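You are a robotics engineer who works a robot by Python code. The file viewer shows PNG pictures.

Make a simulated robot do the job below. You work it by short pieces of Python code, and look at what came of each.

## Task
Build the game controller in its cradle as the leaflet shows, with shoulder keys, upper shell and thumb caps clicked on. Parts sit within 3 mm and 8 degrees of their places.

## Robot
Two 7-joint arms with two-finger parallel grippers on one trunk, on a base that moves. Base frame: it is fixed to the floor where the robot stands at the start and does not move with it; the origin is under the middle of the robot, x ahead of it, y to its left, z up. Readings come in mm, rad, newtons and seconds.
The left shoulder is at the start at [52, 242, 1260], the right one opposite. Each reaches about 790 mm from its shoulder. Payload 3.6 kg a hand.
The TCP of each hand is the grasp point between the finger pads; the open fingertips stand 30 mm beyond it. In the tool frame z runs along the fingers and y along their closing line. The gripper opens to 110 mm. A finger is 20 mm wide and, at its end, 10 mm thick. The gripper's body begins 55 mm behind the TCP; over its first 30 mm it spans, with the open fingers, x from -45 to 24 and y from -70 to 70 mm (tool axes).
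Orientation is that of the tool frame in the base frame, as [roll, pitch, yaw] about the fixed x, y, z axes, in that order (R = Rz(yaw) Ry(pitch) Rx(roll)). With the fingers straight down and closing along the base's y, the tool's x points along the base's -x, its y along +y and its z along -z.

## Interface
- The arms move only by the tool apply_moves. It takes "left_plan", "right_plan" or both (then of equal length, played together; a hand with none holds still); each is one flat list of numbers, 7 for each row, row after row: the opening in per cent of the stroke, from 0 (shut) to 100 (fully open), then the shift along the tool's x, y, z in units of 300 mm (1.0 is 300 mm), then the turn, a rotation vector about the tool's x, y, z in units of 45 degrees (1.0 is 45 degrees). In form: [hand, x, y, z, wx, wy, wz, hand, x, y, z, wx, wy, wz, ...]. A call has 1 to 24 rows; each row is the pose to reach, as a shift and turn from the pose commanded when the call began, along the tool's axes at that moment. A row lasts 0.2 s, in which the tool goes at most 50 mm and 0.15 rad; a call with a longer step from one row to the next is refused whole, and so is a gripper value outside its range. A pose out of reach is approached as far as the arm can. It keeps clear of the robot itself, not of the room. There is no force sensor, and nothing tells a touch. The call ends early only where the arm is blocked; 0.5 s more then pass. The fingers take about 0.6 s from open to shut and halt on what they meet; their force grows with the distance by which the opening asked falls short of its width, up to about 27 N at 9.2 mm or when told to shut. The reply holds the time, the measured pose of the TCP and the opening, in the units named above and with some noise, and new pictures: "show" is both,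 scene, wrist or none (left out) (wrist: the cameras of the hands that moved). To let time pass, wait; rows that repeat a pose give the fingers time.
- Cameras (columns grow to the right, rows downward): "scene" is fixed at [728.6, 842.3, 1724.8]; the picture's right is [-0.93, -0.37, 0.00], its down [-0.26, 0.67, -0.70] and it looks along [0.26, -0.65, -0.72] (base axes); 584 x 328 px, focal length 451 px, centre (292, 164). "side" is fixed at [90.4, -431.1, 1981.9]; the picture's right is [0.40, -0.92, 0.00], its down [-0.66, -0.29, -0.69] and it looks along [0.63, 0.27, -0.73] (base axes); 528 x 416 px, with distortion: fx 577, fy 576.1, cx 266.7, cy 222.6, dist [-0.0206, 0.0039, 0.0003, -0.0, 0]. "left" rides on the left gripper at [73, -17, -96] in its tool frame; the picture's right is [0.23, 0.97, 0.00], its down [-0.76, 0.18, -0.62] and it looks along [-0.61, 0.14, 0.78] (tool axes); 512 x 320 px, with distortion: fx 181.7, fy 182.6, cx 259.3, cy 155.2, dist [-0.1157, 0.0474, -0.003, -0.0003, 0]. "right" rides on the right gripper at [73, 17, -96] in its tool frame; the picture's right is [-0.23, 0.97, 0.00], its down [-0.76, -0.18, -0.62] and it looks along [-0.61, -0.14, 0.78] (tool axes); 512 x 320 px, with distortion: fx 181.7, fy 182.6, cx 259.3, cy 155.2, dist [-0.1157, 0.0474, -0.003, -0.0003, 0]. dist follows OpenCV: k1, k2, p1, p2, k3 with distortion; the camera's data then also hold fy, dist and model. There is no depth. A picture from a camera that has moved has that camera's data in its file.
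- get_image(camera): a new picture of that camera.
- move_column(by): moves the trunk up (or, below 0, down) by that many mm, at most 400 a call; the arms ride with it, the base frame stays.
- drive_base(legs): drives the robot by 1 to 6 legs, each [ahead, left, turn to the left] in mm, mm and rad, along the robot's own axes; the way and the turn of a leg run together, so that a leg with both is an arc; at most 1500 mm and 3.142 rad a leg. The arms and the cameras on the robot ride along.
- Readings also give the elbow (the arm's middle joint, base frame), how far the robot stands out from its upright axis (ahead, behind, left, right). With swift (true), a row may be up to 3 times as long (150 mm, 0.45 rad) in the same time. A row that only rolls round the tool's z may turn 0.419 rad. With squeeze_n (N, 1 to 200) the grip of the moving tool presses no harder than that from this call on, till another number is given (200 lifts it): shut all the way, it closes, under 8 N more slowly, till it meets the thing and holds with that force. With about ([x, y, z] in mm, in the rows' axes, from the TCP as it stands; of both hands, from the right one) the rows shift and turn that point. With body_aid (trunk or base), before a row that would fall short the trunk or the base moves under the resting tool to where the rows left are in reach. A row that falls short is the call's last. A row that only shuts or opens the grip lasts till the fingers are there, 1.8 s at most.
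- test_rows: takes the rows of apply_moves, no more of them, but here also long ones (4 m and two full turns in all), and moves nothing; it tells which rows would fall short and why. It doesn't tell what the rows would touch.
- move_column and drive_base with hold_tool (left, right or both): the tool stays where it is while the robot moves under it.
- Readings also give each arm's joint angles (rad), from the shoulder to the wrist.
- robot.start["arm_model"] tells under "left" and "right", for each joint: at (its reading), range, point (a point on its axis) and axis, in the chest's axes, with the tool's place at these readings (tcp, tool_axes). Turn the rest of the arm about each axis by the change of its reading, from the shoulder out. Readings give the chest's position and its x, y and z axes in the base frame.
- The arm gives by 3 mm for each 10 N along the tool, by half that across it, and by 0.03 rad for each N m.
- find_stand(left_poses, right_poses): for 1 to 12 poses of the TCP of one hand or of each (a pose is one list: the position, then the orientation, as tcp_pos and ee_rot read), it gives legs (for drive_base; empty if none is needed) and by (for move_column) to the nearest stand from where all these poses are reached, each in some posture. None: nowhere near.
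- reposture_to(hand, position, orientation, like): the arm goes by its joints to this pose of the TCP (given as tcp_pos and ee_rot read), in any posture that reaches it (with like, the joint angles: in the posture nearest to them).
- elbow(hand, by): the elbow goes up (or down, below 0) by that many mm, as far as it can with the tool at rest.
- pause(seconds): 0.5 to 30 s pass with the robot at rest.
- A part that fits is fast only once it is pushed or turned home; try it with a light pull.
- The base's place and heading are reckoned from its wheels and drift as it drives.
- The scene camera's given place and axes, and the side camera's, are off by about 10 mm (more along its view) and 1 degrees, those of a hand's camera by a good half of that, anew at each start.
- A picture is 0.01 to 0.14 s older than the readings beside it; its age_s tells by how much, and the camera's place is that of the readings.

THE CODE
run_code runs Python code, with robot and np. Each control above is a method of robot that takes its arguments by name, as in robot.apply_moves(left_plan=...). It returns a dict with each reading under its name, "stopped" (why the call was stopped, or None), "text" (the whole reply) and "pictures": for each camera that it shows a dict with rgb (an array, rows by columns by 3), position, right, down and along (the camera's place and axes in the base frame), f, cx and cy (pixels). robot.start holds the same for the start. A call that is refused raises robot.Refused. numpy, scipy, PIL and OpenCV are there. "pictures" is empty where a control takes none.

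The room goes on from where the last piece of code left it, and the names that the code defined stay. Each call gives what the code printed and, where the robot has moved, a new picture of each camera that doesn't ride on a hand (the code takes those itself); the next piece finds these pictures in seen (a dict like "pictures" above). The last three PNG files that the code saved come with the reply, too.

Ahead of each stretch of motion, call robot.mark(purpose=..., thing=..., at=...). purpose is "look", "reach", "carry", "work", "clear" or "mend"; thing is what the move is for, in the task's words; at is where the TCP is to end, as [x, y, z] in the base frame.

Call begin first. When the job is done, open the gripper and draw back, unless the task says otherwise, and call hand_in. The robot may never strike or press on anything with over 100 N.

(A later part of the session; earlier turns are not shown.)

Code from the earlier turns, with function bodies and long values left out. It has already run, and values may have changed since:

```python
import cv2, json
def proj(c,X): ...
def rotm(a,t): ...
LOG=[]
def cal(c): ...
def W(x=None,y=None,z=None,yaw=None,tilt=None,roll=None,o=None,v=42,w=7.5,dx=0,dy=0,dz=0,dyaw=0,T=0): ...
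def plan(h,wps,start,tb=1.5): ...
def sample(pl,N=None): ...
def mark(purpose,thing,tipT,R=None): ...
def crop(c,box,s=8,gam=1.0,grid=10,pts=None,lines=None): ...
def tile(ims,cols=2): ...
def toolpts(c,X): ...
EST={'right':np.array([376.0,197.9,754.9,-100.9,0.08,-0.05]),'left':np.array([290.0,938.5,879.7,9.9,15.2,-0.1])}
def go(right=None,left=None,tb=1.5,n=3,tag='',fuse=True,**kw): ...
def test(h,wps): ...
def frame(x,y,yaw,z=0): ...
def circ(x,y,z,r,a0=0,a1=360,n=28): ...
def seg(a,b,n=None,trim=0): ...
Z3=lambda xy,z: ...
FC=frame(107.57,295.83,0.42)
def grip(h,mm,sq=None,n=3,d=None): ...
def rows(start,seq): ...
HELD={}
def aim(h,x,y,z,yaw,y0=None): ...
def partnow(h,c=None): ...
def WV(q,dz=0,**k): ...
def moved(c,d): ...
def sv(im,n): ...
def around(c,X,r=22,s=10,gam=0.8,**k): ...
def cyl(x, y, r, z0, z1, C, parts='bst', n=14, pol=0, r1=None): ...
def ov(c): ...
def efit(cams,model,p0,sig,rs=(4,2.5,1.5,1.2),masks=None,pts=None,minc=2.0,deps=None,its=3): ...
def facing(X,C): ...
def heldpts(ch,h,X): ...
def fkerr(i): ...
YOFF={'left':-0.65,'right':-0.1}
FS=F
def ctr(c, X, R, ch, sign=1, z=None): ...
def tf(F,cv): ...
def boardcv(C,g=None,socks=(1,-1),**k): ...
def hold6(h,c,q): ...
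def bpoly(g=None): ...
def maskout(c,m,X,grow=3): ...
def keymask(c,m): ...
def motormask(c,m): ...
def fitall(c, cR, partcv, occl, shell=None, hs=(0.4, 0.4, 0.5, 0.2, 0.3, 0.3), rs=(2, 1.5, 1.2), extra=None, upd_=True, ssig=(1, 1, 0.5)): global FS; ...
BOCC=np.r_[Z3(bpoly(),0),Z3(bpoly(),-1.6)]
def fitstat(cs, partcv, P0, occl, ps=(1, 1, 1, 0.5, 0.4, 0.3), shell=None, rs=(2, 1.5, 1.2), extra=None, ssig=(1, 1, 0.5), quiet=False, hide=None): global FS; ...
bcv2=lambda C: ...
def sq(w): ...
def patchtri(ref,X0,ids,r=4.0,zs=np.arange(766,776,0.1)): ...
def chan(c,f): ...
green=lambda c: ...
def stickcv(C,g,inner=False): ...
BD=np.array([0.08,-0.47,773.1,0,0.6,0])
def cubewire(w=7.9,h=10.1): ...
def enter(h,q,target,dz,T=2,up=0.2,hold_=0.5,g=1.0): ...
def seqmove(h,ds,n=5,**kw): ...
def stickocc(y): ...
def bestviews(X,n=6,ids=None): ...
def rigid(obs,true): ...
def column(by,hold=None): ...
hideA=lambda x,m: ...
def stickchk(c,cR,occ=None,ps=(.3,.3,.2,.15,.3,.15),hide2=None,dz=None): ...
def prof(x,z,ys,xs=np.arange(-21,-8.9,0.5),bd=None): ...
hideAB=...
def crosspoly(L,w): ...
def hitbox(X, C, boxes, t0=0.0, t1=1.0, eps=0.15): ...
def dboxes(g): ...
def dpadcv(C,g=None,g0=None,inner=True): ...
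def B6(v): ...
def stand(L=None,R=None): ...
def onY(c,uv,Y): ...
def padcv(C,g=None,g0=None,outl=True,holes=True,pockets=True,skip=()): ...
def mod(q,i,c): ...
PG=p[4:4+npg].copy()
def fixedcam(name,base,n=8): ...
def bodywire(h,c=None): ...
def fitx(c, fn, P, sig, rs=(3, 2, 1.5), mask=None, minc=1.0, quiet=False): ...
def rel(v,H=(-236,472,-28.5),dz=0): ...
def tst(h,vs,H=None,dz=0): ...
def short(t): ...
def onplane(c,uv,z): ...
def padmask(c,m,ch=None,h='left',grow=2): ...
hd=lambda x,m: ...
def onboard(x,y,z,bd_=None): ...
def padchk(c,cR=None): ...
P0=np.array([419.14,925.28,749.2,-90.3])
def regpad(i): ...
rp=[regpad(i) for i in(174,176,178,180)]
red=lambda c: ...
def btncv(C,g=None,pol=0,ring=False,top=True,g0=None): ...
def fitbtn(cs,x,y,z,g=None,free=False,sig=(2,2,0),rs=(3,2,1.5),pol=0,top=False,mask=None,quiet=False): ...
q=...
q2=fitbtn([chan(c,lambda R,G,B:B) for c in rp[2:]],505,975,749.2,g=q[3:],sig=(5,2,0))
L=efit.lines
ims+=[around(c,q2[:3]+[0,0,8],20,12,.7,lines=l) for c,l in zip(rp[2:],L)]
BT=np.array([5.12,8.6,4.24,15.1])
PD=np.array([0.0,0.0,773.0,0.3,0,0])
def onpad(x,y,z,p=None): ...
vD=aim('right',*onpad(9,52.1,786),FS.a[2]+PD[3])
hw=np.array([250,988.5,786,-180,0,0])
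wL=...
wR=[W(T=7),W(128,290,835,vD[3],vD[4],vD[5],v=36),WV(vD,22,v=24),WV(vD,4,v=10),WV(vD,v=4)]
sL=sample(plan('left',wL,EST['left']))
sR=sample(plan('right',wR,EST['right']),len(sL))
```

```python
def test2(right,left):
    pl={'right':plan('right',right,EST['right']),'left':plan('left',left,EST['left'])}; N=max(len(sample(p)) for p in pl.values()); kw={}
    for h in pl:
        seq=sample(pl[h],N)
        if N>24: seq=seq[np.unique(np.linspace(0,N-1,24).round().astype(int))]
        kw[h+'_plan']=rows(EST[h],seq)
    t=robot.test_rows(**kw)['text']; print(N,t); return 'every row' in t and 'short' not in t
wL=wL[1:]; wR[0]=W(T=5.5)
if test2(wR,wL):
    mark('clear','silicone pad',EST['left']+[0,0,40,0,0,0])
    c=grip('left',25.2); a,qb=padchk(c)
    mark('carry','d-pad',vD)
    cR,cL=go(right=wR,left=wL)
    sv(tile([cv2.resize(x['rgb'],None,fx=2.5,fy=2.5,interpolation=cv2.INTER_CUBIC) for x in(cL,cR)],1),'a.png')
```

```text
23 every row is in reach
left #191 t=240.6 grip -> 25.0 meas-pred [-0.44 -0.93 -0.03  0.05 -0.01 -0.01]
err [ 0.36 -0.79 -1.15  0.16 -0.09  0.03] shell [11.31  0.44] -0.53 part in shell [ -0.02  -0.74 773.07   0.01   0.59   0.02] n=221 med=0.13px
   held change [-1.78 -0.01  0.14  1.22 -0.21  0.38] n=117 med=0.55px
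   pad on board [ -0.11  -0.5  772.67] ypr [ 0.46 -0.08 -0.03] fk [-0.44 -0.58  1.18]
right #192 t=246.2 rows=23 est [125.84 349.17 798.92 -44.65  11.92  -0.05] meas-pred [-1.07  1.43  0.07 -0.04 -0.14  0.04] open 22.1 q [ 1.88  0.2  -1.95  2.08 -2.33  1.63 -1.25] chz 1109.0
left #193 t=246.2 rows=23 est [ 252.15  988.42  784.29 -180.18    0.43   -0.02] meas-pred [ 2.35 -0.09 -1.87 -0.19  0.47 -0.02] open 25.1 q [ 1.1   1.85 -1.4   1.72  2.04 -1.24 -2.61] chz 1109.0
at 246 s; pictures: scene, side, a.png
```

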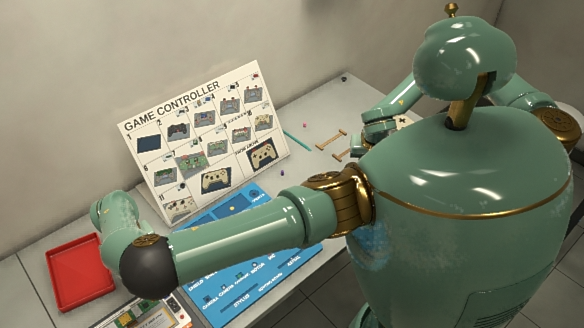

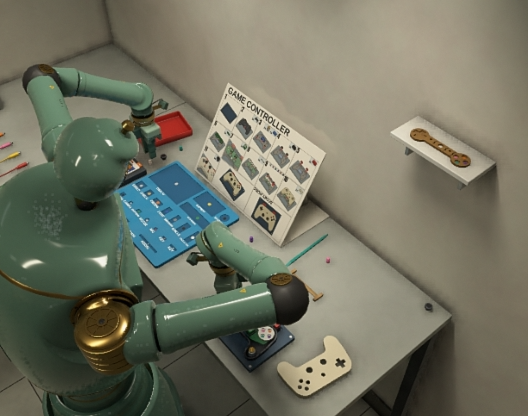

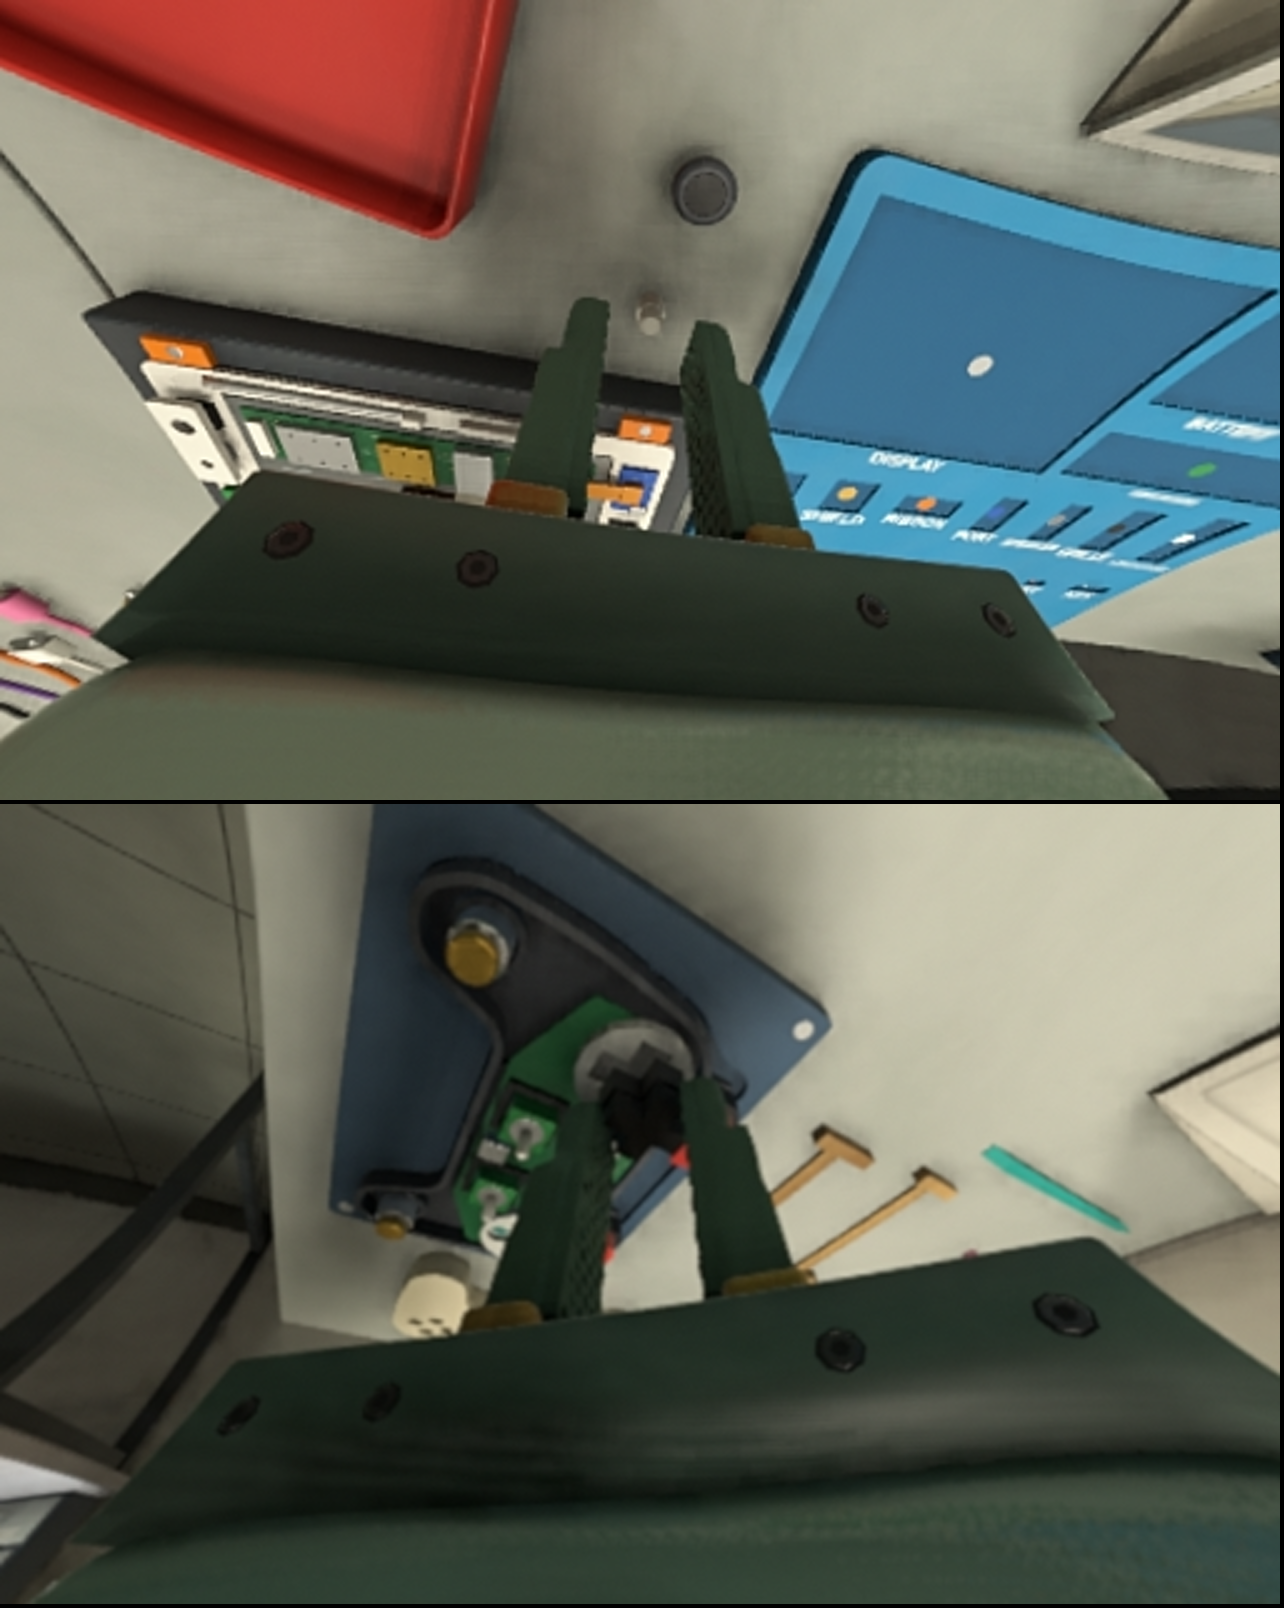

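```python
hoverW=cL; c=cR
DOCC=np.r_[Z3(crosspoly(14.2,5.2),0),Z3(crosspoly(14.2,5.2),9),Z3(crosspoly(12.5,4.2),16)]
def padstat(x,m,grow=1,p=None):
    p=PD if p is None else p; F_=lambda X:FS(frame(p[0],p[1],p[3],p[2])(X))
    for X in(np.r_[circ(9,52.1,0,19.6),circ(9,52.1,5,19.6)],np.r_[circ(9,-52.1,0,19.6),circ(9,-52.1,5,19.6)],[[x_,y,z] for x_ in(1,21) for y in(-40,40) for z in(0,5)]):
        m=maskout(x,m,F_(X),grow)
    return m
def fingmask(c,grow=1):
    m=np.ones(c['rgb'].shape[:2],np.uint8); w=c.get('open',110.)
    for s in(-1,1):
        m=maskout(c,m,toolpts(c,[[x,s*y,z] for x in(-11,11) for y in(w/2-.5,w/2+11) for z in(5,31)]),grow); m=maskout(c,m,toolpts(c,[[x,s*y,z] for x in(-13,13) for y in(w/2-.5,w/2+18) for z in(-55,15)]),grow)
    e=[(0,232),(100,212),(440,165),(512,200),(512,320),(0,320)] if c['hand']=='right' else [(0,225),(62,170),(100,180),(405,215),(512,290),(512,320),(0,320)]
    cv2.fillPoly(m,[np.array(e,np.int32)],0); return m
X=heldpts(c,'right',DOCC)
bd=fitstat([c],bcv2,BD,BOCC,ps=(.3,.3,.2,.15,.3,.15),hide=lambda x,m:padstat(x,maskout(x,hideAB(x,m),X,2))); a=fitstat.cams[0]; L=efit.lines[0]+efit.lines[1]
X=heldpts(a,'right',DOCC); o_=FS([PD[:3]])[0]
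q=fitx(a,padcv,np.r_[o_,FS.a[2]+PD[3]],(1,1,0,.3),mask=[maskout(a,fingmask(a),X,1)]); L+=efit.lines[0]
print('pad in shell',FS.inv(q[:3]),q[3]-FS.a[2]); p_,e_=partnow('right',a); print('dpad on pad',frame(q[0],q[1],q[3]).inv(p_),e_-[q[3],0,0])
sv(tile([crop(c,(150,20,340,190),5,gam=.6,lines=L),crop(c,(150,20,340,190),5,gam=.5)]),'a.png')
sv(tile([crop(cal(LOG[i]),(200,10,340,195),6,gam=.6) for i in(190,191)]),'b.png')
```

```text
err [ 0.89  1.13 -0.99 -0.05  0.2   0.12] shell [ 9.95 -1.13] -1.32 part in shell [ -0.27  -0.46 773.1   -0.04   0.6   -0.03] n=303 med=0.13px
part [115.24 295.7  773.    -0.41   0.     0.  ] sd [0.27 0.1  0.   0.28 0.   0.  ] n=26 med=0.17px
pad in shell [ -2.3    0.88 773.  ] 0.49616321735726726
dpad on pad [ 11.85  53.9  786.05] [ 0.54 -0.18  0.03]
at 246 s; pictures: a.png, b.png
```

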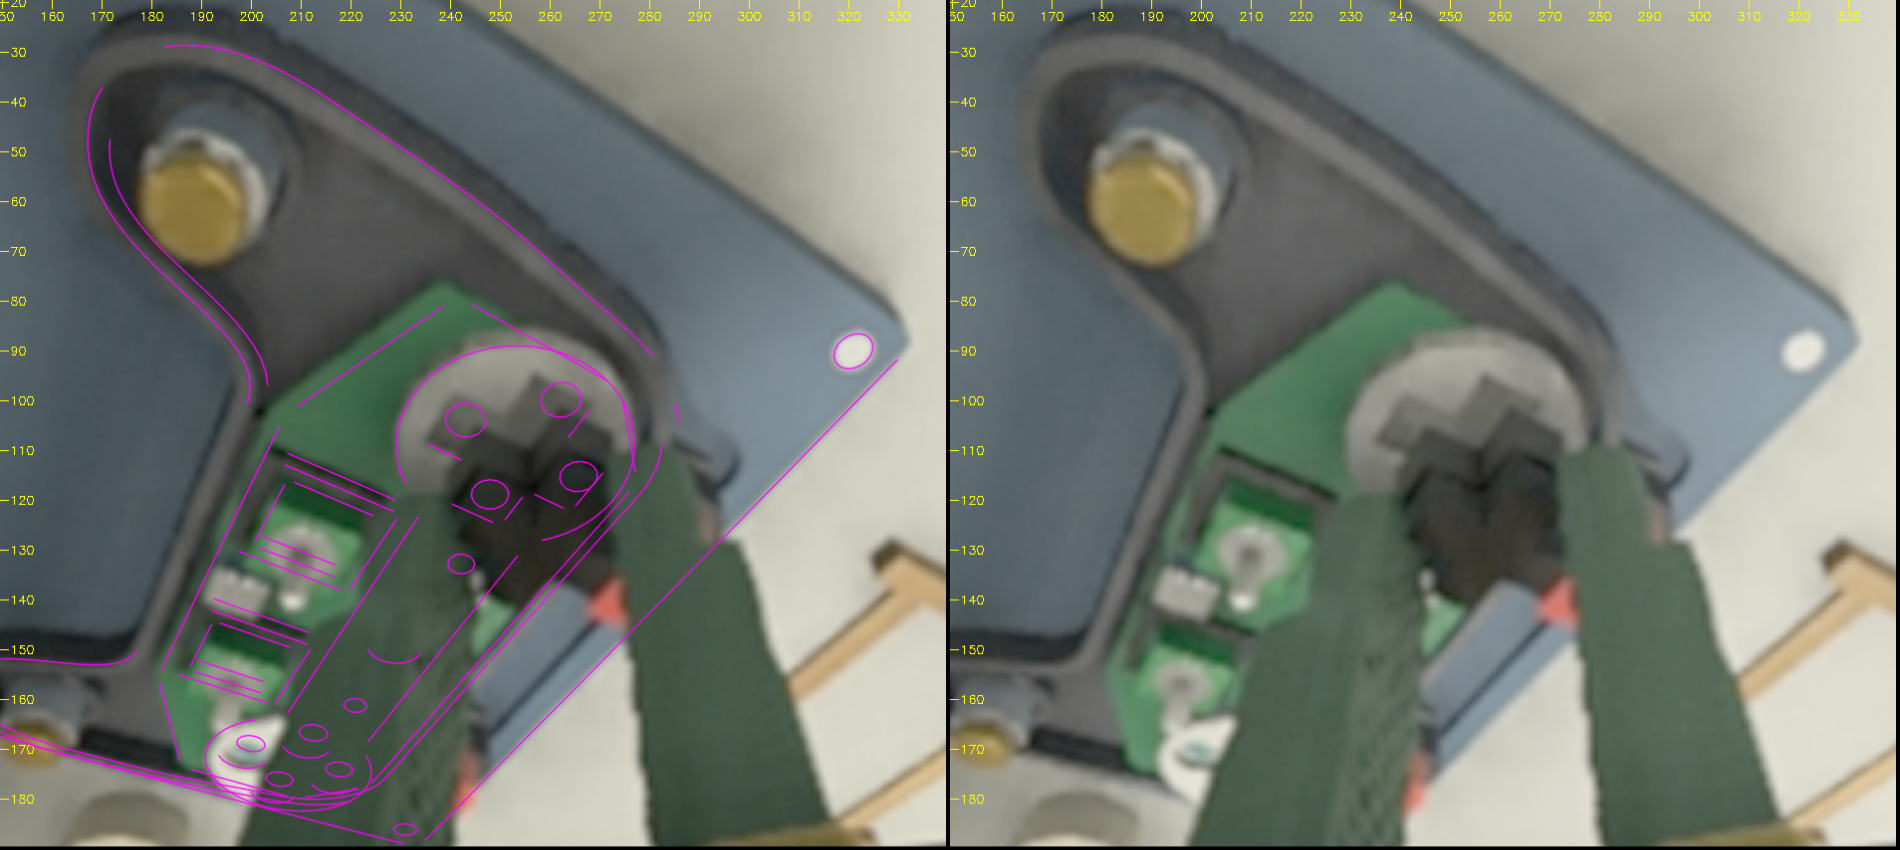

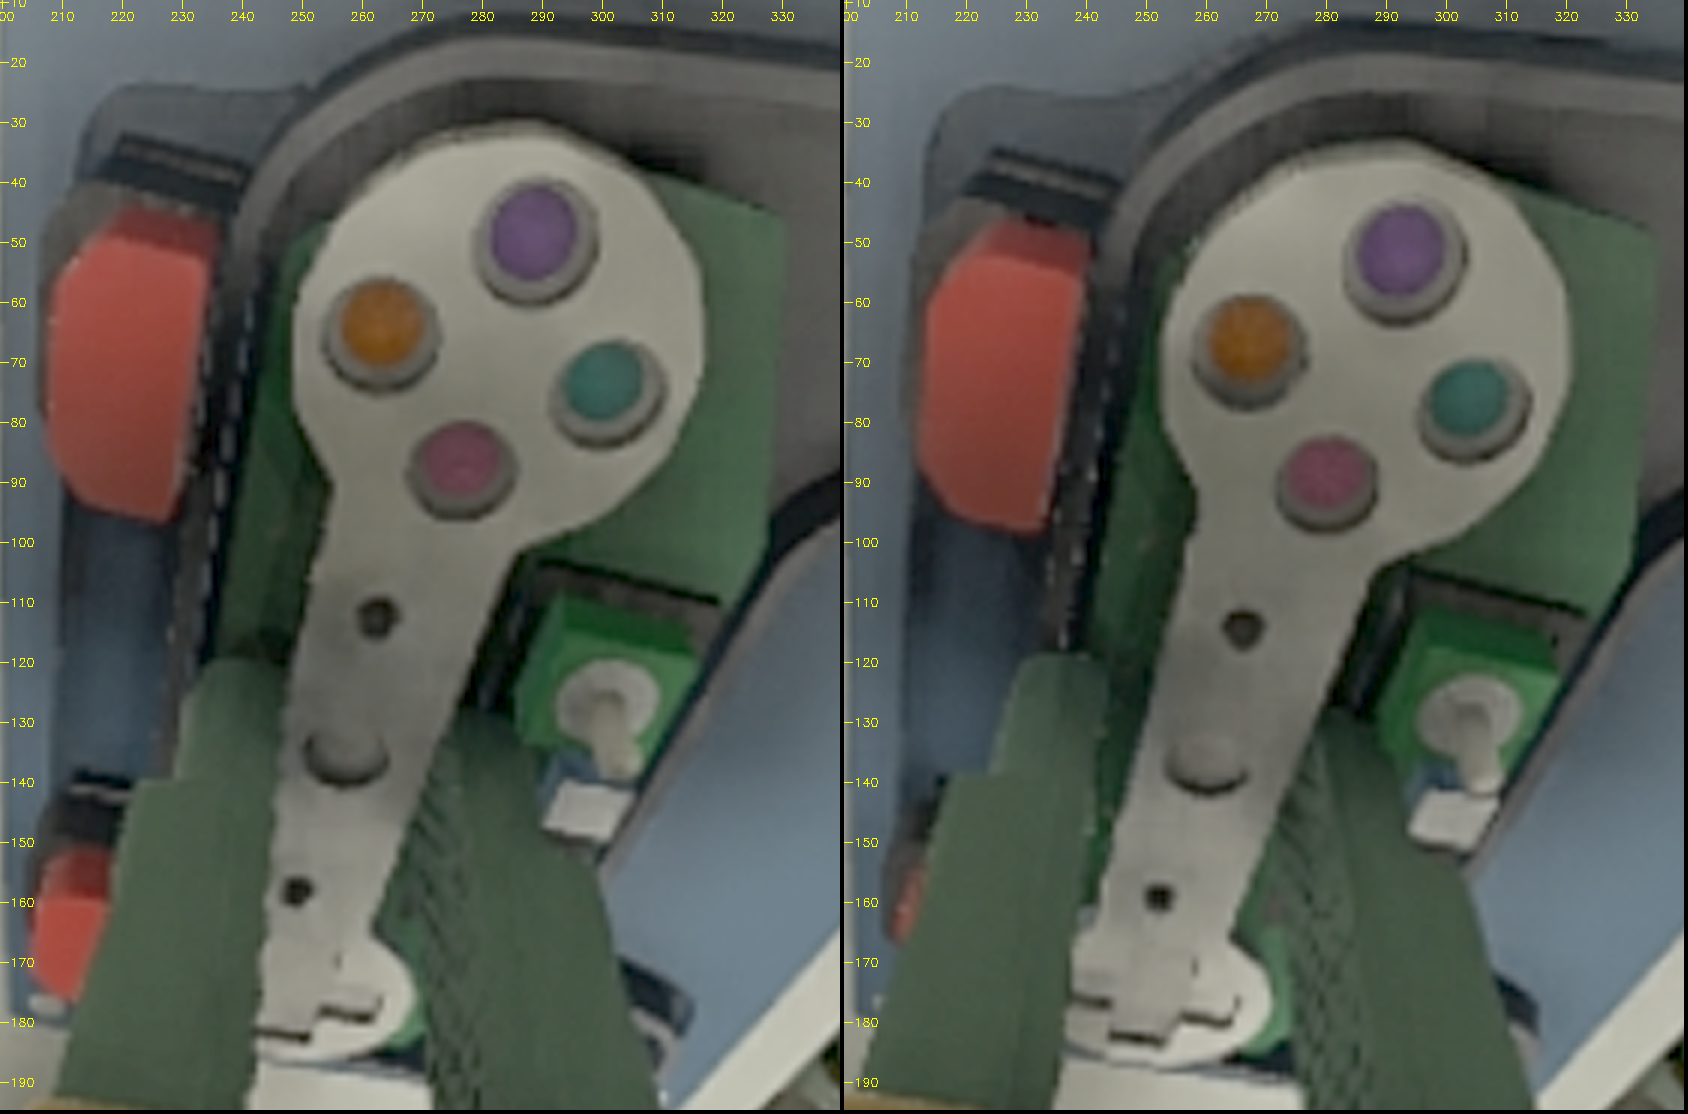

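```python
X=heldpts(c,'right',DOCC); hd=lambda x,m:padstat(x,maskout(x,hideAB(x,m),X,2))
for st in((8.6,1.0,-0.5),(9.2,0.5,-1.0),(8.0,1.5,0.)):
    p=FC([[st[0],st[1],0]])[0]; FS=frame(p[0],p[1],FC.a[2]+st[2])
    bd=fitstat([c],bcv2,BD,BOCC,ps=(.3,.3,.2,.15,.3,.15),hide=hd,rs=(3,2,1.5,1.2)); a=fitstat.cams[0]; L=efit.lines[0]+efit.lines[1]
X=heldpts(a,'right',DOCC); o_=FS([PD[:3]])[0]
q=fitx(a,padcv,np.r_[o_,FS.a[2]+PD[3]],(1,1,0,.3),mask=[maskout(a,fingmask(a),X,1)]); L+=efit.lines[0]
print('pad in shell',FS.inv(q[:3]),q[3]-FS.a[2]); p_,e_=partnow('right',a); print('dpad on pad',frame(q[0],q[1],q[3]).inv(p_),e_-[q[3],0,0])
sv(crop(c,(130,0,340,190),8,gam=.6,lines=L),'a.png')
FS_=FS
p=FC([[9.2,0.8,0]])[0]; FS=frame(p[0],p[1],FC.a[2]-0.8); c191=cal(LOG[191]); fitstat([c191],bcv2,BD,BOCC,ps=(.3,.3,.2,.15,.3,.15),hide=lambda x,m:padstat(x,hideAB(x,m),3),rs=(3,2,1.5,1.2)); FS=FS_
```

```text
err [ 0.92  1.15 -0.99 -0.06  0.19  0.1 ] shell [ 8.45 -0.37] -0.11 part in shell [ -0.39  -0.24 773.01  -0.02   0.51  -0.05] n=357 med=0.11px
err [ 0.92  1.12 -1.   -0.06  0.17  0.11] shell [ 9.95 -1.14] -1.33 part in shell [ -0.25  -0.53 773.11  -0.04   0.62  -0.01] n=294 med=0.12px
err [ 0.92  1.15 -1.   -0.06  0.19  0.1 ] shell [ 8.45 -0.37] -0.1 part in shell [ -0.4   -0.29 773.03   0.     0.53  -0.03] n=354 med=0.11px
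part [116.14 295.68 773.     0.56   0.     0.  ] sd [0.27 0.1  0.   0.28 0.   0.  ] n=27 med=0.15px
pad in shell [  0.12   0.16 773.  ] 0.24783522459692964
dpad on pad [ 11.88  53.73 786.05] [-0.44 -0.16  0.02]
err [ 0.39 -0.76 -1.25  0.18 -0.13  0.09] shell [ 8.59 -0.4 ] -0.28 part in shell [  0.27  -0.37 772.99   0.06   0.5    0.04] n=254 med=0.12px
at 246 s; pictures: a.png
```

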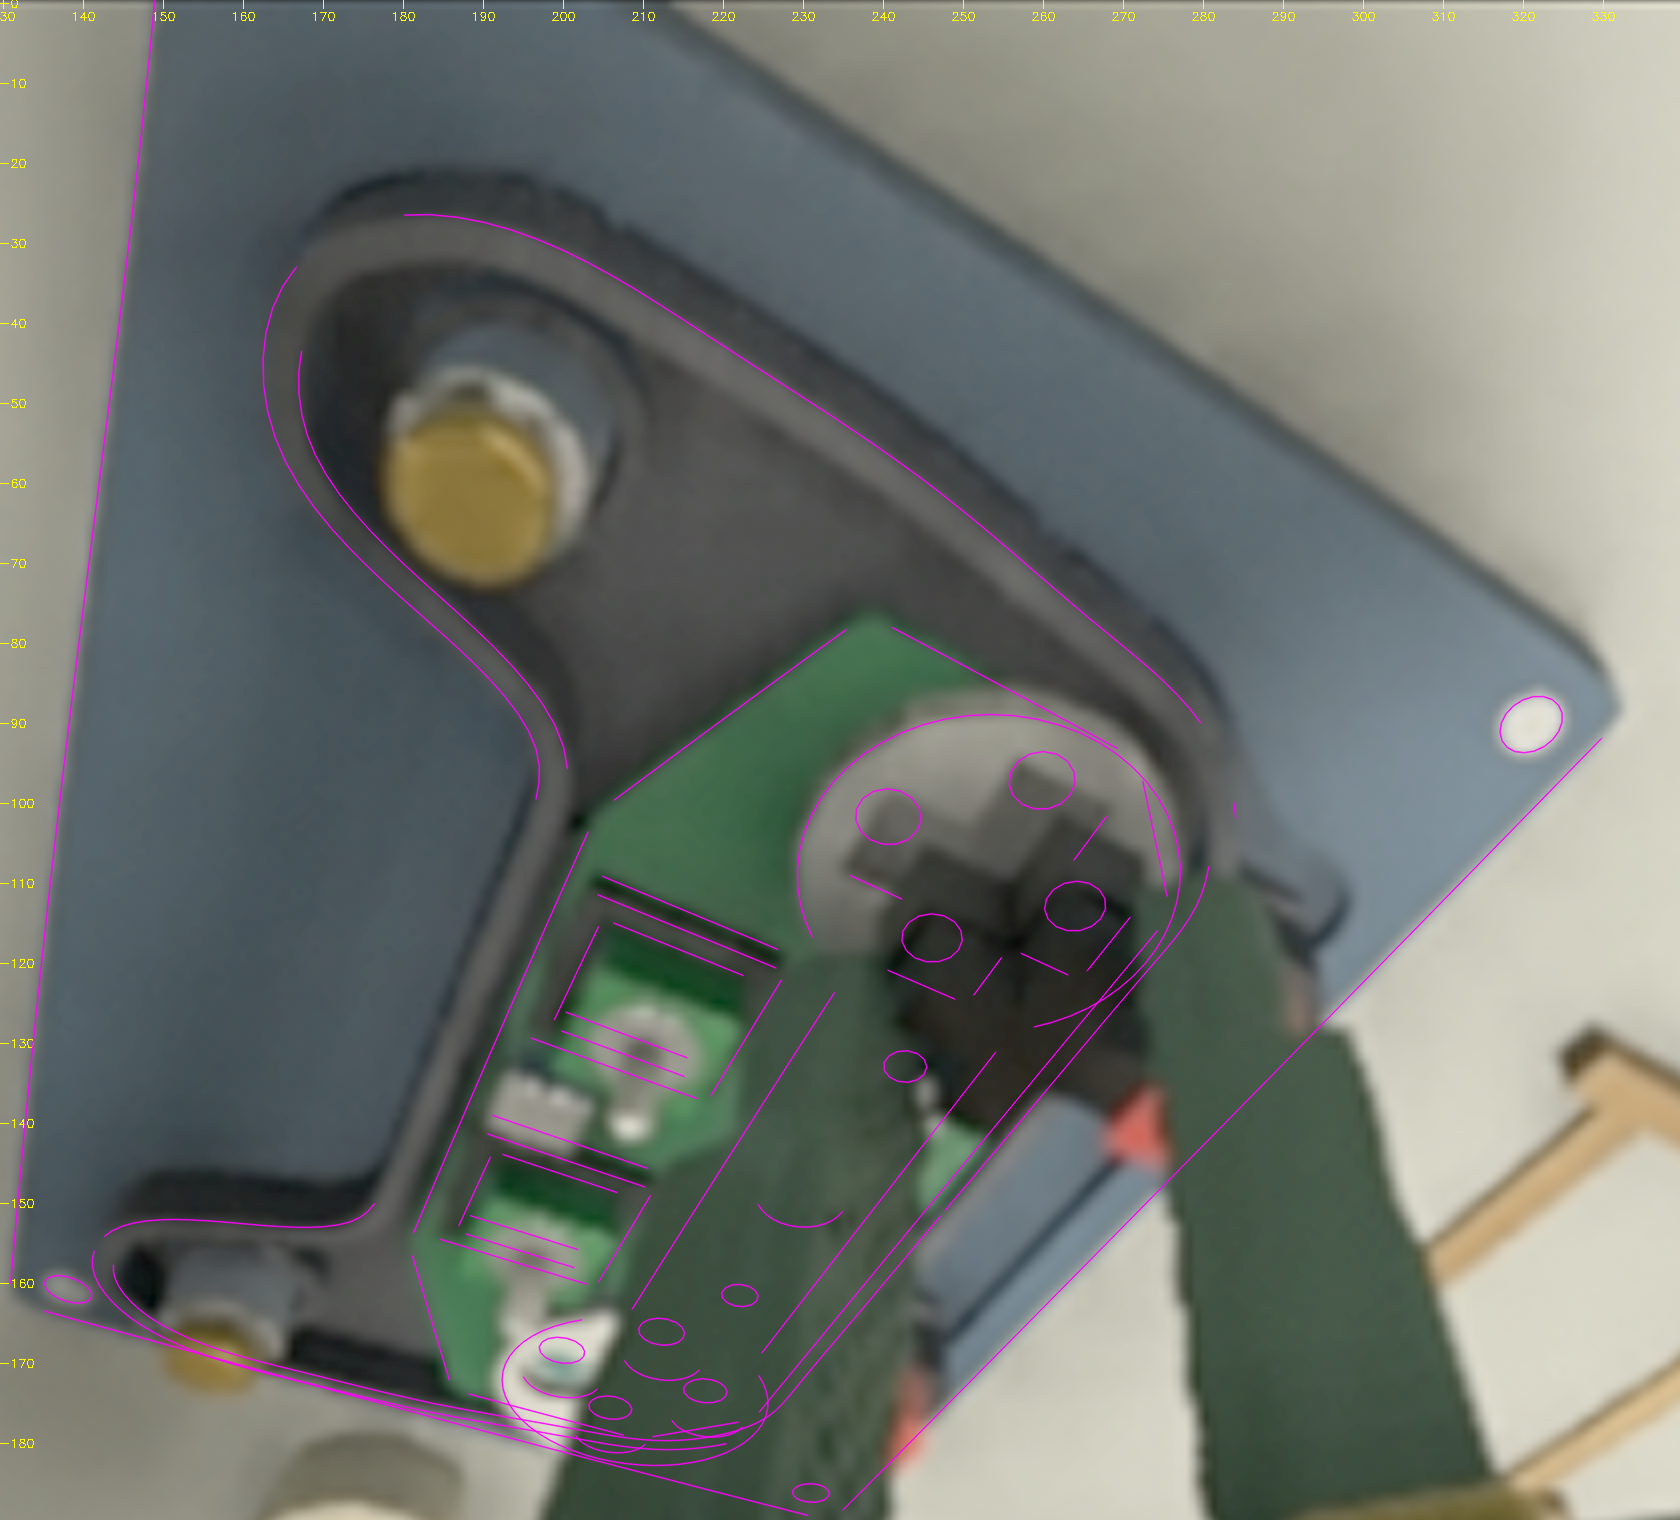

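```python
def padcv2(C,skip=()):
    cv=padcv(C,skip=('dpad',)+tuple(skip)); R,ly,lx,b0,b1,T,hx,hl,hr,rh,ox,orr,pr,pd,cl,cw,dep=PG; P=crosspoly(cl,cw)+[lx,ly]
    if 'dpad' not in skip:
        for k in range(12): cv.append((seg((*P[k],T),(*P[(k+1)%12],T),6,1.2),1,1.3))
    for s in(1,-1):
        e=circ(lx,s*ly,0,R,*((-45,228) if s>0 else (132,405)),44); cv.append((e,-1,0.8*(facing(e,C)>0.4)))
    return cv
def dchk(c):
    global PD
    h='right'; dz=(c['dev'][2]-(c['par'][2]-c['pred'][2])); c0=moved(c,[0,0,dz-1.2]) if dz>1.8 else c
    X=heldpts(c0,h,DOCC); hd=lambda x,m:padstat(x,maskout(x,hideAB(x,m),X,2))
    bd=fitstat([c0],bcv2,BD,BOCC,ps=(.3,.3,.2,.15,.3,.15),hide=hd,rs=(2.5,1.5,1.2)); a=fitstat.cams[0]; L=[]
    X=heldpts(a,h,DOCC); o_=FS([PD[:3]])[0]; m=fingmask(a)
    for Xk in(heldpts(a,h,np.r_[Z3(sq(1)*[14,5],0),Z3(sq(1)*[14,5],16)]),heldpts(a,h,np.r_[Z3(sq(1)*[5,14],0),Z3(sq(1)*[5,14],16)])): m=maskout(a,m,Xk,1)
    q=fitx(a,padcv2,np.r_[o_,FS.a[2]+PD[3]],(.6,.6,0,.3),mask=[m],rs=(2,1.5,1.2)); L+=efit.lines[0]
    print('   pad in shell',FS.inv(q[:3]),q[3]-FS.a[2]); p_,e_=partnow(h,a); qb=frame(q[0],q[1],q[3]).inv(p_); print('   dpad on pad',qb-[9,52.1,0],e_-[q[3],0,0],'fk',fkerr(c['id'])[:3])
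    qh=fitx(a,dpadcv,np.r_[p_,e_],(1,1,0,1),mask=[fingmask(a,0)],quiet=True,rs=(1.5,1.2)); print('   held change',qh-np.r_[p_,e_],efit.info); L+=[(l,1) for l in efit.lines[0]]
    dchk.L=L; dchk.q=q; return a,qb-[9,52.1,0]
a,qb=dchk(c)
im1=crop(c,(215,75,300,150),10,gam=.55,lines=dchk.L)
qw=fitbtn([hoverW],250,988.5,749.2,sig=(4,4,0),rs=(4,2,1.5),top=True)
sv(tile([im1,around(hoverW,qw[:3]+[0,0,8],20,16,.7,lines=efit.lines[0])]),'a.png')
```

```text
err [ 0.93  1.14 -1.   -0.06  0.18  0.09] shell [ 8.45 -0.38] -0.11 part in shell [ -0.39  -0.24 773.01  -0.02   0.51  -0.05] n=358 med=0.11px
part [116.11 295.53 773.     0.28   0.     0.  ] sd [0.22 0.05 0.   0.21 0.   0.  ] n=58 med=0.16px
   pad in shell [  0.08   0.02 773.  ] -0.029392141593539256
   dpad on pad [  2.66   1.83 786.05] [-0.16 -0.14  0.03] fk [0.13 1.35 1.15]
   held change [-0.06  0.07  0.   -0.06  0.    0.  ] n=43 med=0.08px
btn [252.   987.99 749.2    5.12   8.6    4.24  15.1 ] sd [0.14 0.15 0.   0.   0.   0.   0.  ] n=41 med=0.51px
at 246 s; pictures: a.png
```

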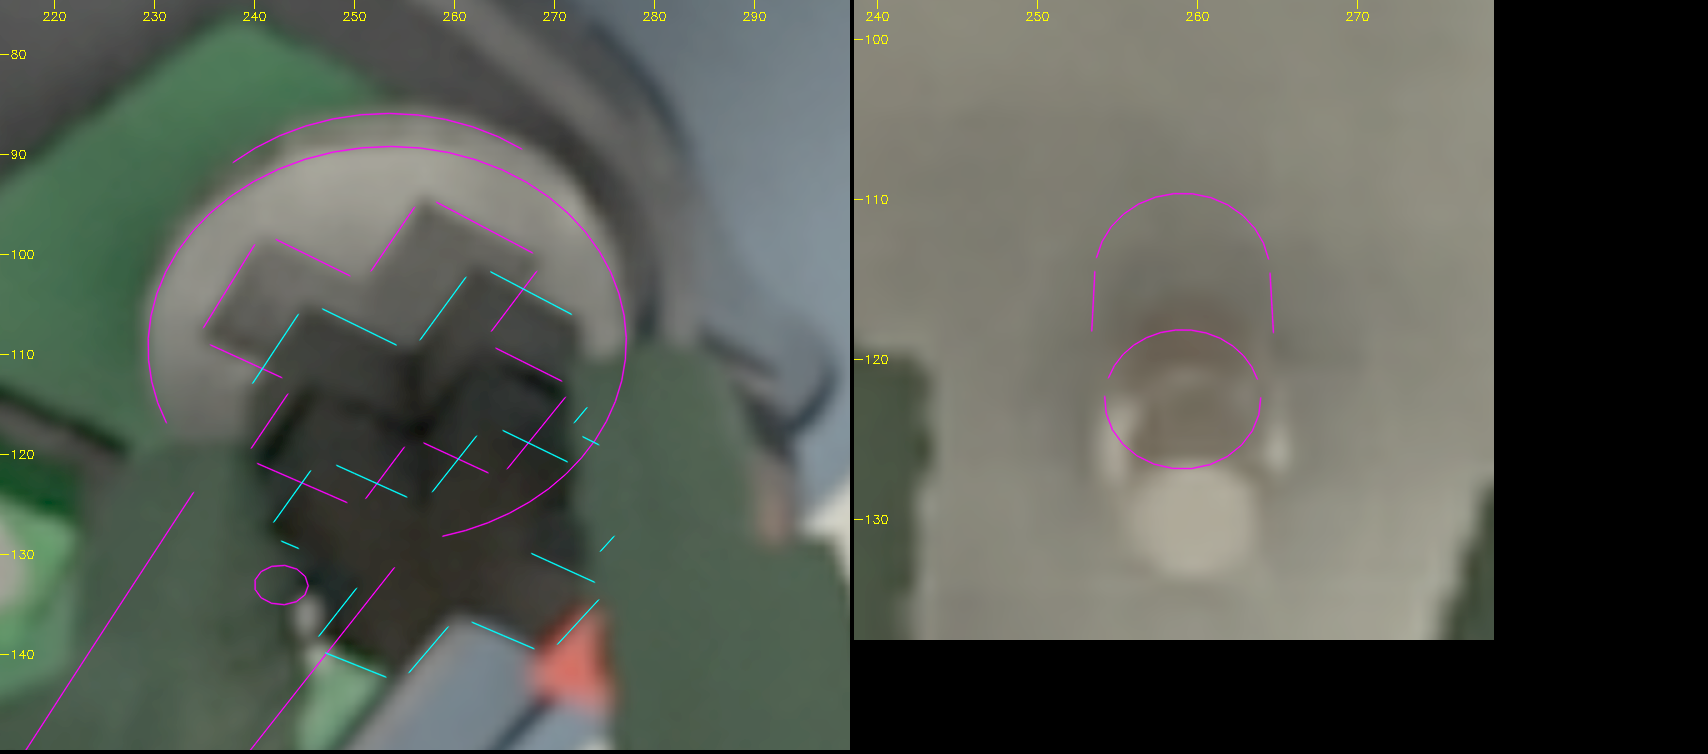

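```python
PD[:2]=[0.08,0.02]; PD[3]=0.1
ctr.mask=False
def topctr(c,uv,z,ch=(0,0,1),sign=1):
    X=onplane(c,uv,z); u=ctr(c,X,3.9,ch,sign); return onplane(c,u if u is not None else uv,z),u
Xw,u=topctr(hoverW,(259.6,130),750+15.1); print(Xw,u,fkerr(hoverW['id']))
def bpick(h,X,yaw,tilt,off=0.,zt=750.,zg=9.9):
    # off>0: the button sits that far toward the fingers' far edge
    t=np.radians(yaw); k=-YOFF[h]; lead=np.tan(np.radians(tilt))*2.5
    return np.array([X[0]-(off-lead)*np.cos(t)-k*np.sin(t),X[1]-(off-lead)*np.sin(t)+k*np.cos(t),zt+zg-off*np.tan(np.radians(tilt)),yaw,tilt,0.])
pw=bpick('left',Xw,-180,0); print(pw,YOFF)
e=rotm([0,0,1],np.radians(FS.a[2]))[:2,:2]@(-qb[:2])*0.92
mark('carry','d-pad',EST['right']+[e[0],e[1],-10.5,0,0,0])
cR,cL=go(right=[W(dx=e[0],dy=e[1],dz=-2.5,dyaw=0.1,T=1.5),W(dz=-3.8,v=2.5),W(T=0.8)],left=[WV(pw,12,v=8),WV(pw,2,v=6),WV(pw,v=2.5),W(T=.7)],tb=1)
a,qb=dchk(cR); lowW=cL
u0=proj(cL,Xw)[0]; X2,u=topctr(cL,u0,765.1); print(X2,u,u0,fkerr(cL['id']))
sv(tile([crop(cR,(215,75,300,150),10,gam=.55,lines=dchk.L),around(cL,X2-[0,0,7],24,16,.7,lines=[proj(cL,t[0]+X2-[0,0,15.1]) for t in btncv(cL['position']-X2+[0,0,15.1],ring=True)])]),'a.png')
```

```text
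[245.02 985.55 765.1 ] [259.97 130.34] [ 3.01 -0.55 -0.   -0.13  0.3   0.05]
[ 245.02  984.9   759.9  -180.      0.      0.  ] {'left': -0.65, 'right': -0.1}
right #194 t=248.0 rows=7 est [123.05 347.51 792.26 -44.62  11.89  -0.03] meas-pred [-0.86  0.1  -0.89 -0.18 -0.08  0.03] open 22.1 q [ 1.87  0.2  -1.97  2.09 -2.34  1.62 -1.24] chz 1109.1
left #195 t=248.0 rows=7 est [ 245.72  984.64  759.69 -179.84   -0.1    -0.01] meas-pred [ 1.44 -0.54 -0.43  0.33 -0.19 -0.01] open 25.1 q [ 1.08  1.84 -1.46  1.74  1.97 -1.13 -2.61] chz 1109.1
err [ 0.53 -0.23 -1.41 -0.1   0.2   0.05] shell [ 8.38 -0.39] -0.15 part in shell [ -0.35  -0.25 773.05  -0.     0.4   -0.02] n=367 med=0.13px
part [116.09 295.44 773.     0.53   0.     0.  ] sd [0.2  0.06 0.   0.21 0.   0.  ] n=43 med=0.18px
   pad in shell [  0.14  -0.07 773.  ] 0.2548939949701487
   dpad on pad [ -0.32  -1.12 778.97] [-0.42 -0.12  0.02] fk [ 0.04 -1.42  0.36]
   held change [-0.32  0.17  0.    0.49  0.    0.  ] n=41 med=0.14px
[246.02 986.23 765.1 ] [256.63 137.81] [257.21 139.06] [-0.3  -0.95  0.56  0.3  -0.17 -0.04]
at 248 s; pictures: scene, side, a.png
```

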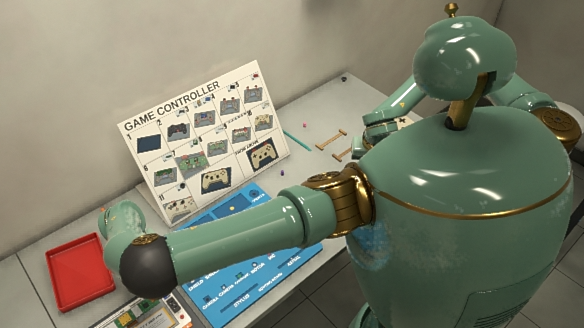

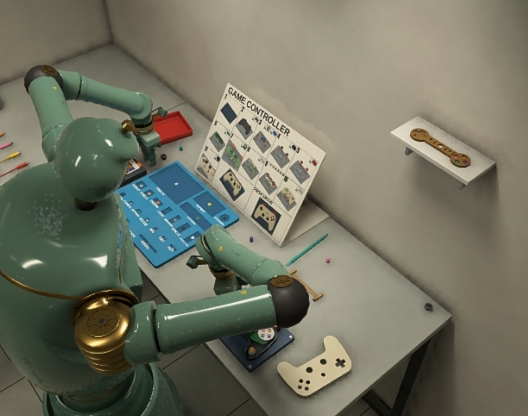

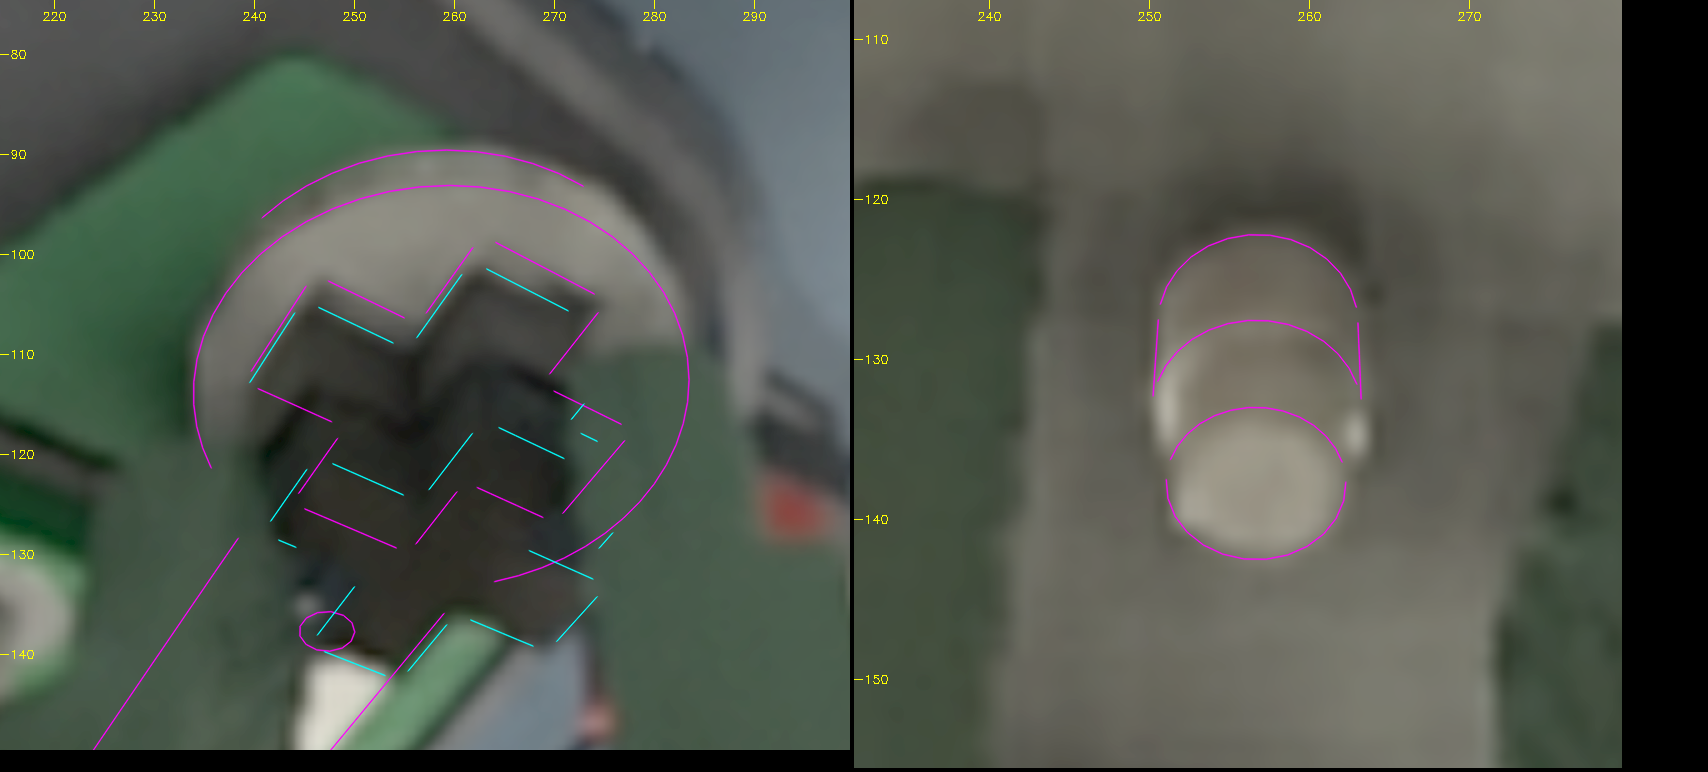

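```python
mark('carry','d-pad',EST['right']+[0.2,0.8,-3.7,0,0,0])
cR,cL=go(right=[W(dx=0.2,dy=0.8,dz=-0.2,dyaw=0.2,T=1),W(T=1)],left=[W(dy=0.7,T=1),W(o=0,T=2.5),W(T=1.5)],tb=0.5,fuse=False)
a,qb=dchk(cR); gW=cL
u0=proj(cL,X2)[0]; X3,u=topctr(cL,u0,765.1); print(X3,u,u0,fkerr(cL['id']))
sv(tile([crop(cR,(215,75,300,150),10,gam=.55,lines=dchk.L),around(cL,X3-[0,0,7],24,16,.7,lines=[proj(cL,t[0]+X3-[0,0,15.1]) for t in btncv(cL['position']-X3+[0,0,15.1],ring=True)])]),'a.png')
```

```text
right #196 t=249.8 rows=6 est [123.25 348.31 792.06 -44.42  11.89  -0.03] meas-pred [ 0.32 -1.39  0.33  0.2   0.37 -0.02] open 22.1 q [ 1.87  0.2  -1.97  2.09 -2.35  1.62 -1.24] chz 1109.1
left #197 t=249.8 rows=6 est [ 245.72  985.34  759.69 -179.84   -0.1    -0.01] meas-pred [ 1.06 -1.07  0.14  0.19  0.04 -0.01] open 7.3 q [ 1.08  1.83 -1.46  1.74  1.97 -1.13 -2.61] chz 1109.1
err [ 1.16 -1.04 -1.04  0.18  0.55  0.02] shell [ 8.43 -0.42] -0.14 part in shell [ -0.33  -0.18 773.     0.02   0.38  -0.01] n=373 med=0.13px
part [116.2  295.52 773.     0.38   0.     0.  ] sd [0.24 0.06 0.   0.24 0.   0.  ] n=48 med=0.17px
   pad in shell [  0.2    0.05 773.  ] 0.10573380241482233
   dpad on pad [  0.32  -1.25 779.16] [ 0.21 -0.35 -0.25] fk [ 0.88 -1.56  1.22]
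   held change [-0.36  0.14  0.    0.35  0.    0.  ] n=41 med=0.20px
[244.06 985.03 765.1 ] [258.49 140.4 ] [257.53 137.99] [ 0.04 -1.18  0.8   0.12 -0.06 -0.  ]
at 250 s; pictures: scene, side, a.png
```

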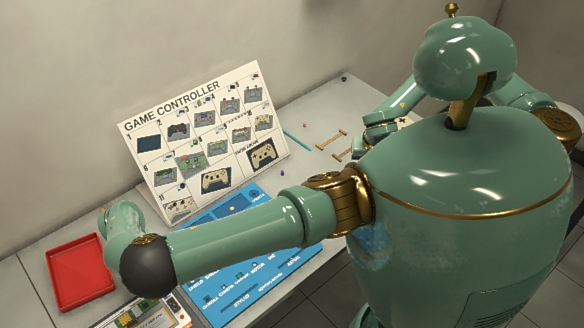

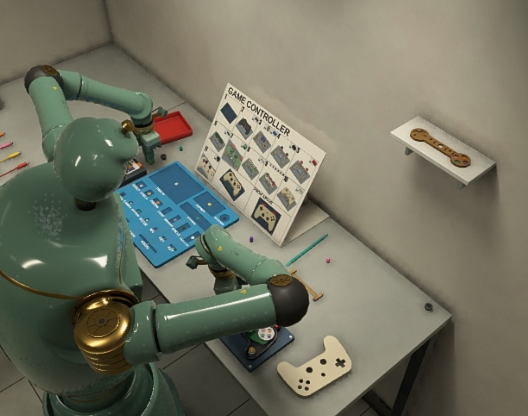

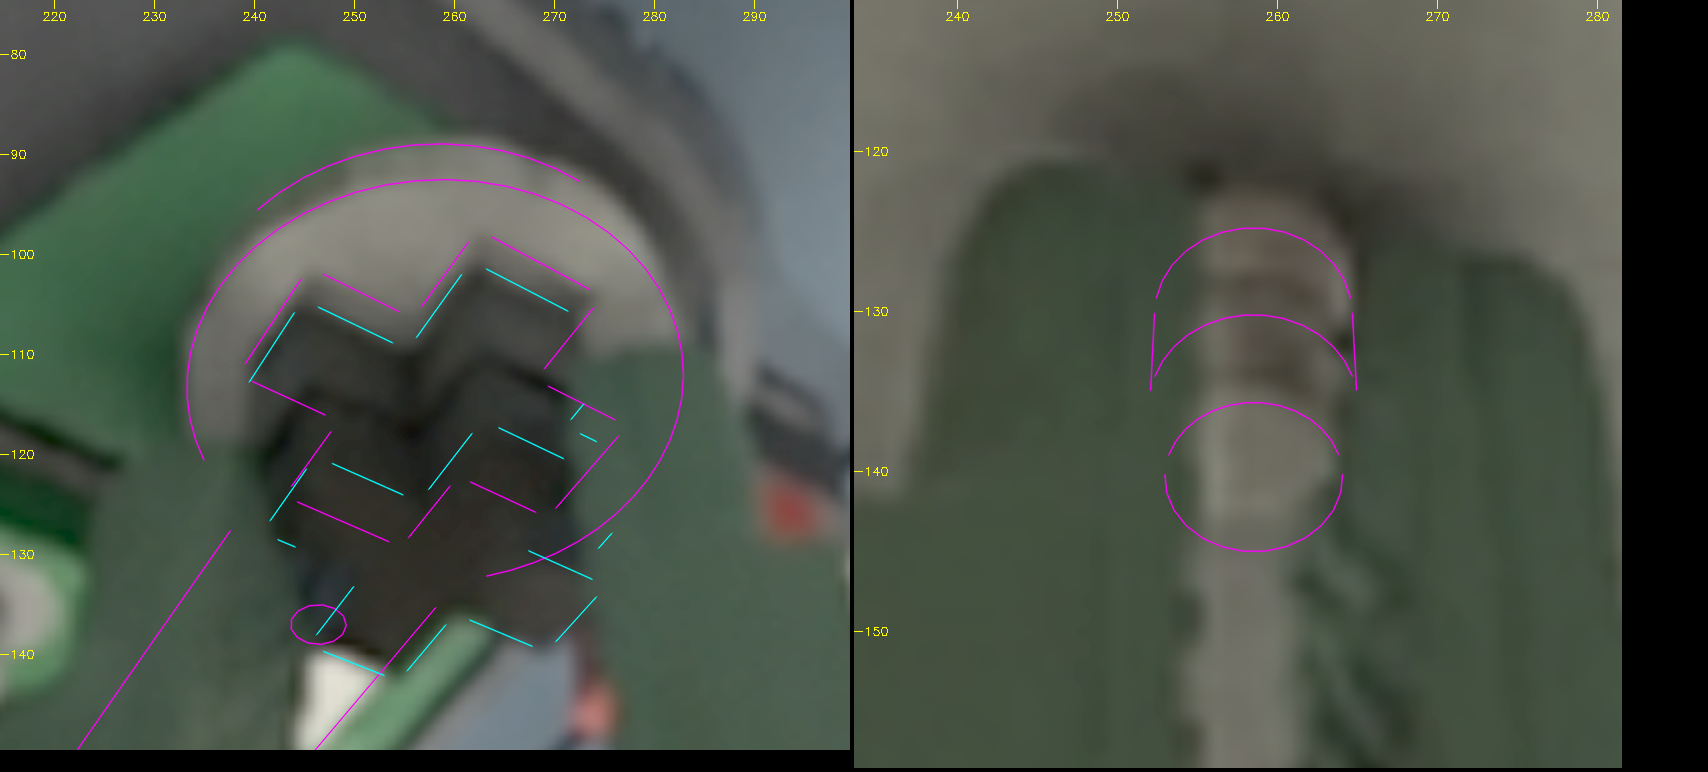

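```python
def holdbtn(h,c,X,zt):
    o=c['R'].T@(np.array([X[0],X[1],zt])-c['p']); R=c['R'].T; o[1]={'left':-0.55,'right':-0.25}[h]; HELD[h]=(o,R); print('held',o-[0,0,30])
holdbtn('left',lowW,X2,750.)
mark('carry','d-pad and white button',EST['right']+[0,1,-3.7,0,0,0])
cR,cL=go(right=[W(dx=-0.2,dy=1.0,T=1),W(T=1)],left=[W(dz=10,v=8),W(dz=28,dy=-20,v=20)],tb=0.8,fuse=False)
a,qb=dchk(cR); hW=cL
def btnlines(c,h,ch=None):
    ch=c if ch is None else ch; o=ch['p']+ch['R']@HELD[h][0]; R=ch['R']@HELD[h][1]
    return [proj(c,t[0]@R.T+o) for t in btncv(R.T@(c['position']-o),ring=True)]
sv(tile([crop(cR,(215,75,300,150),10,gam=.55,lines=dchk.L),crop(cL,(235,110,283,158),16,.7,lines=btnlines(cL,'left'))]),'a.png')
```

```text
held [ 0.28 -0.55  9.69]
right #198 t=251.1 rows=4 est [123.05 349.31 792.06 -44.42  11.89  -0.03] meas-pred [ 0.26  0.79  0.26  0.18  0.39 -0.01] open 22.1 q [ 1.87  0.19 -1.97  2.09 -2.35  1.62 -1.24] chz 1107.9
left #199 t=251.1 rows=4 est [ 245.72  965.34  797.69 -179.84   -0.1    -0.01] meas-pred [ 0.18 -0.18  0.53 -0.01 -0.   -0.06] open 7.3 q [ 1.13  1.89 -1.38  1.84  2.   -1.27 -2.49] chz 1107.9
err [ 0.95 -0.14 -1.17  0.19  0.56  0.05] shell [ 8.32 -0.45] -0.18 part in shell [ -0.3   -0.23 773.02   0.01   0.4   -0.01] n=372 med=0.13px
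part [116.04 295.7  773.     0.3    0.     0.  ] sd [0.24 0.12 0.   0.25 0.   0.  ] n=28 med=0.15px
   pad in shell [  0.15   0.26 773.  ] 0.06823982456420258
   dpad on pad [  0.02   0.48 779.02] [ 0.29 -0.38 -0.24] fk [ 0.56 -0.49  0.45]
   held change [-0.76  0.34  0.    0.04  0.    0.  ] n=41 med=0.21px
at 251 s; pictures: scene, side, a.png
```

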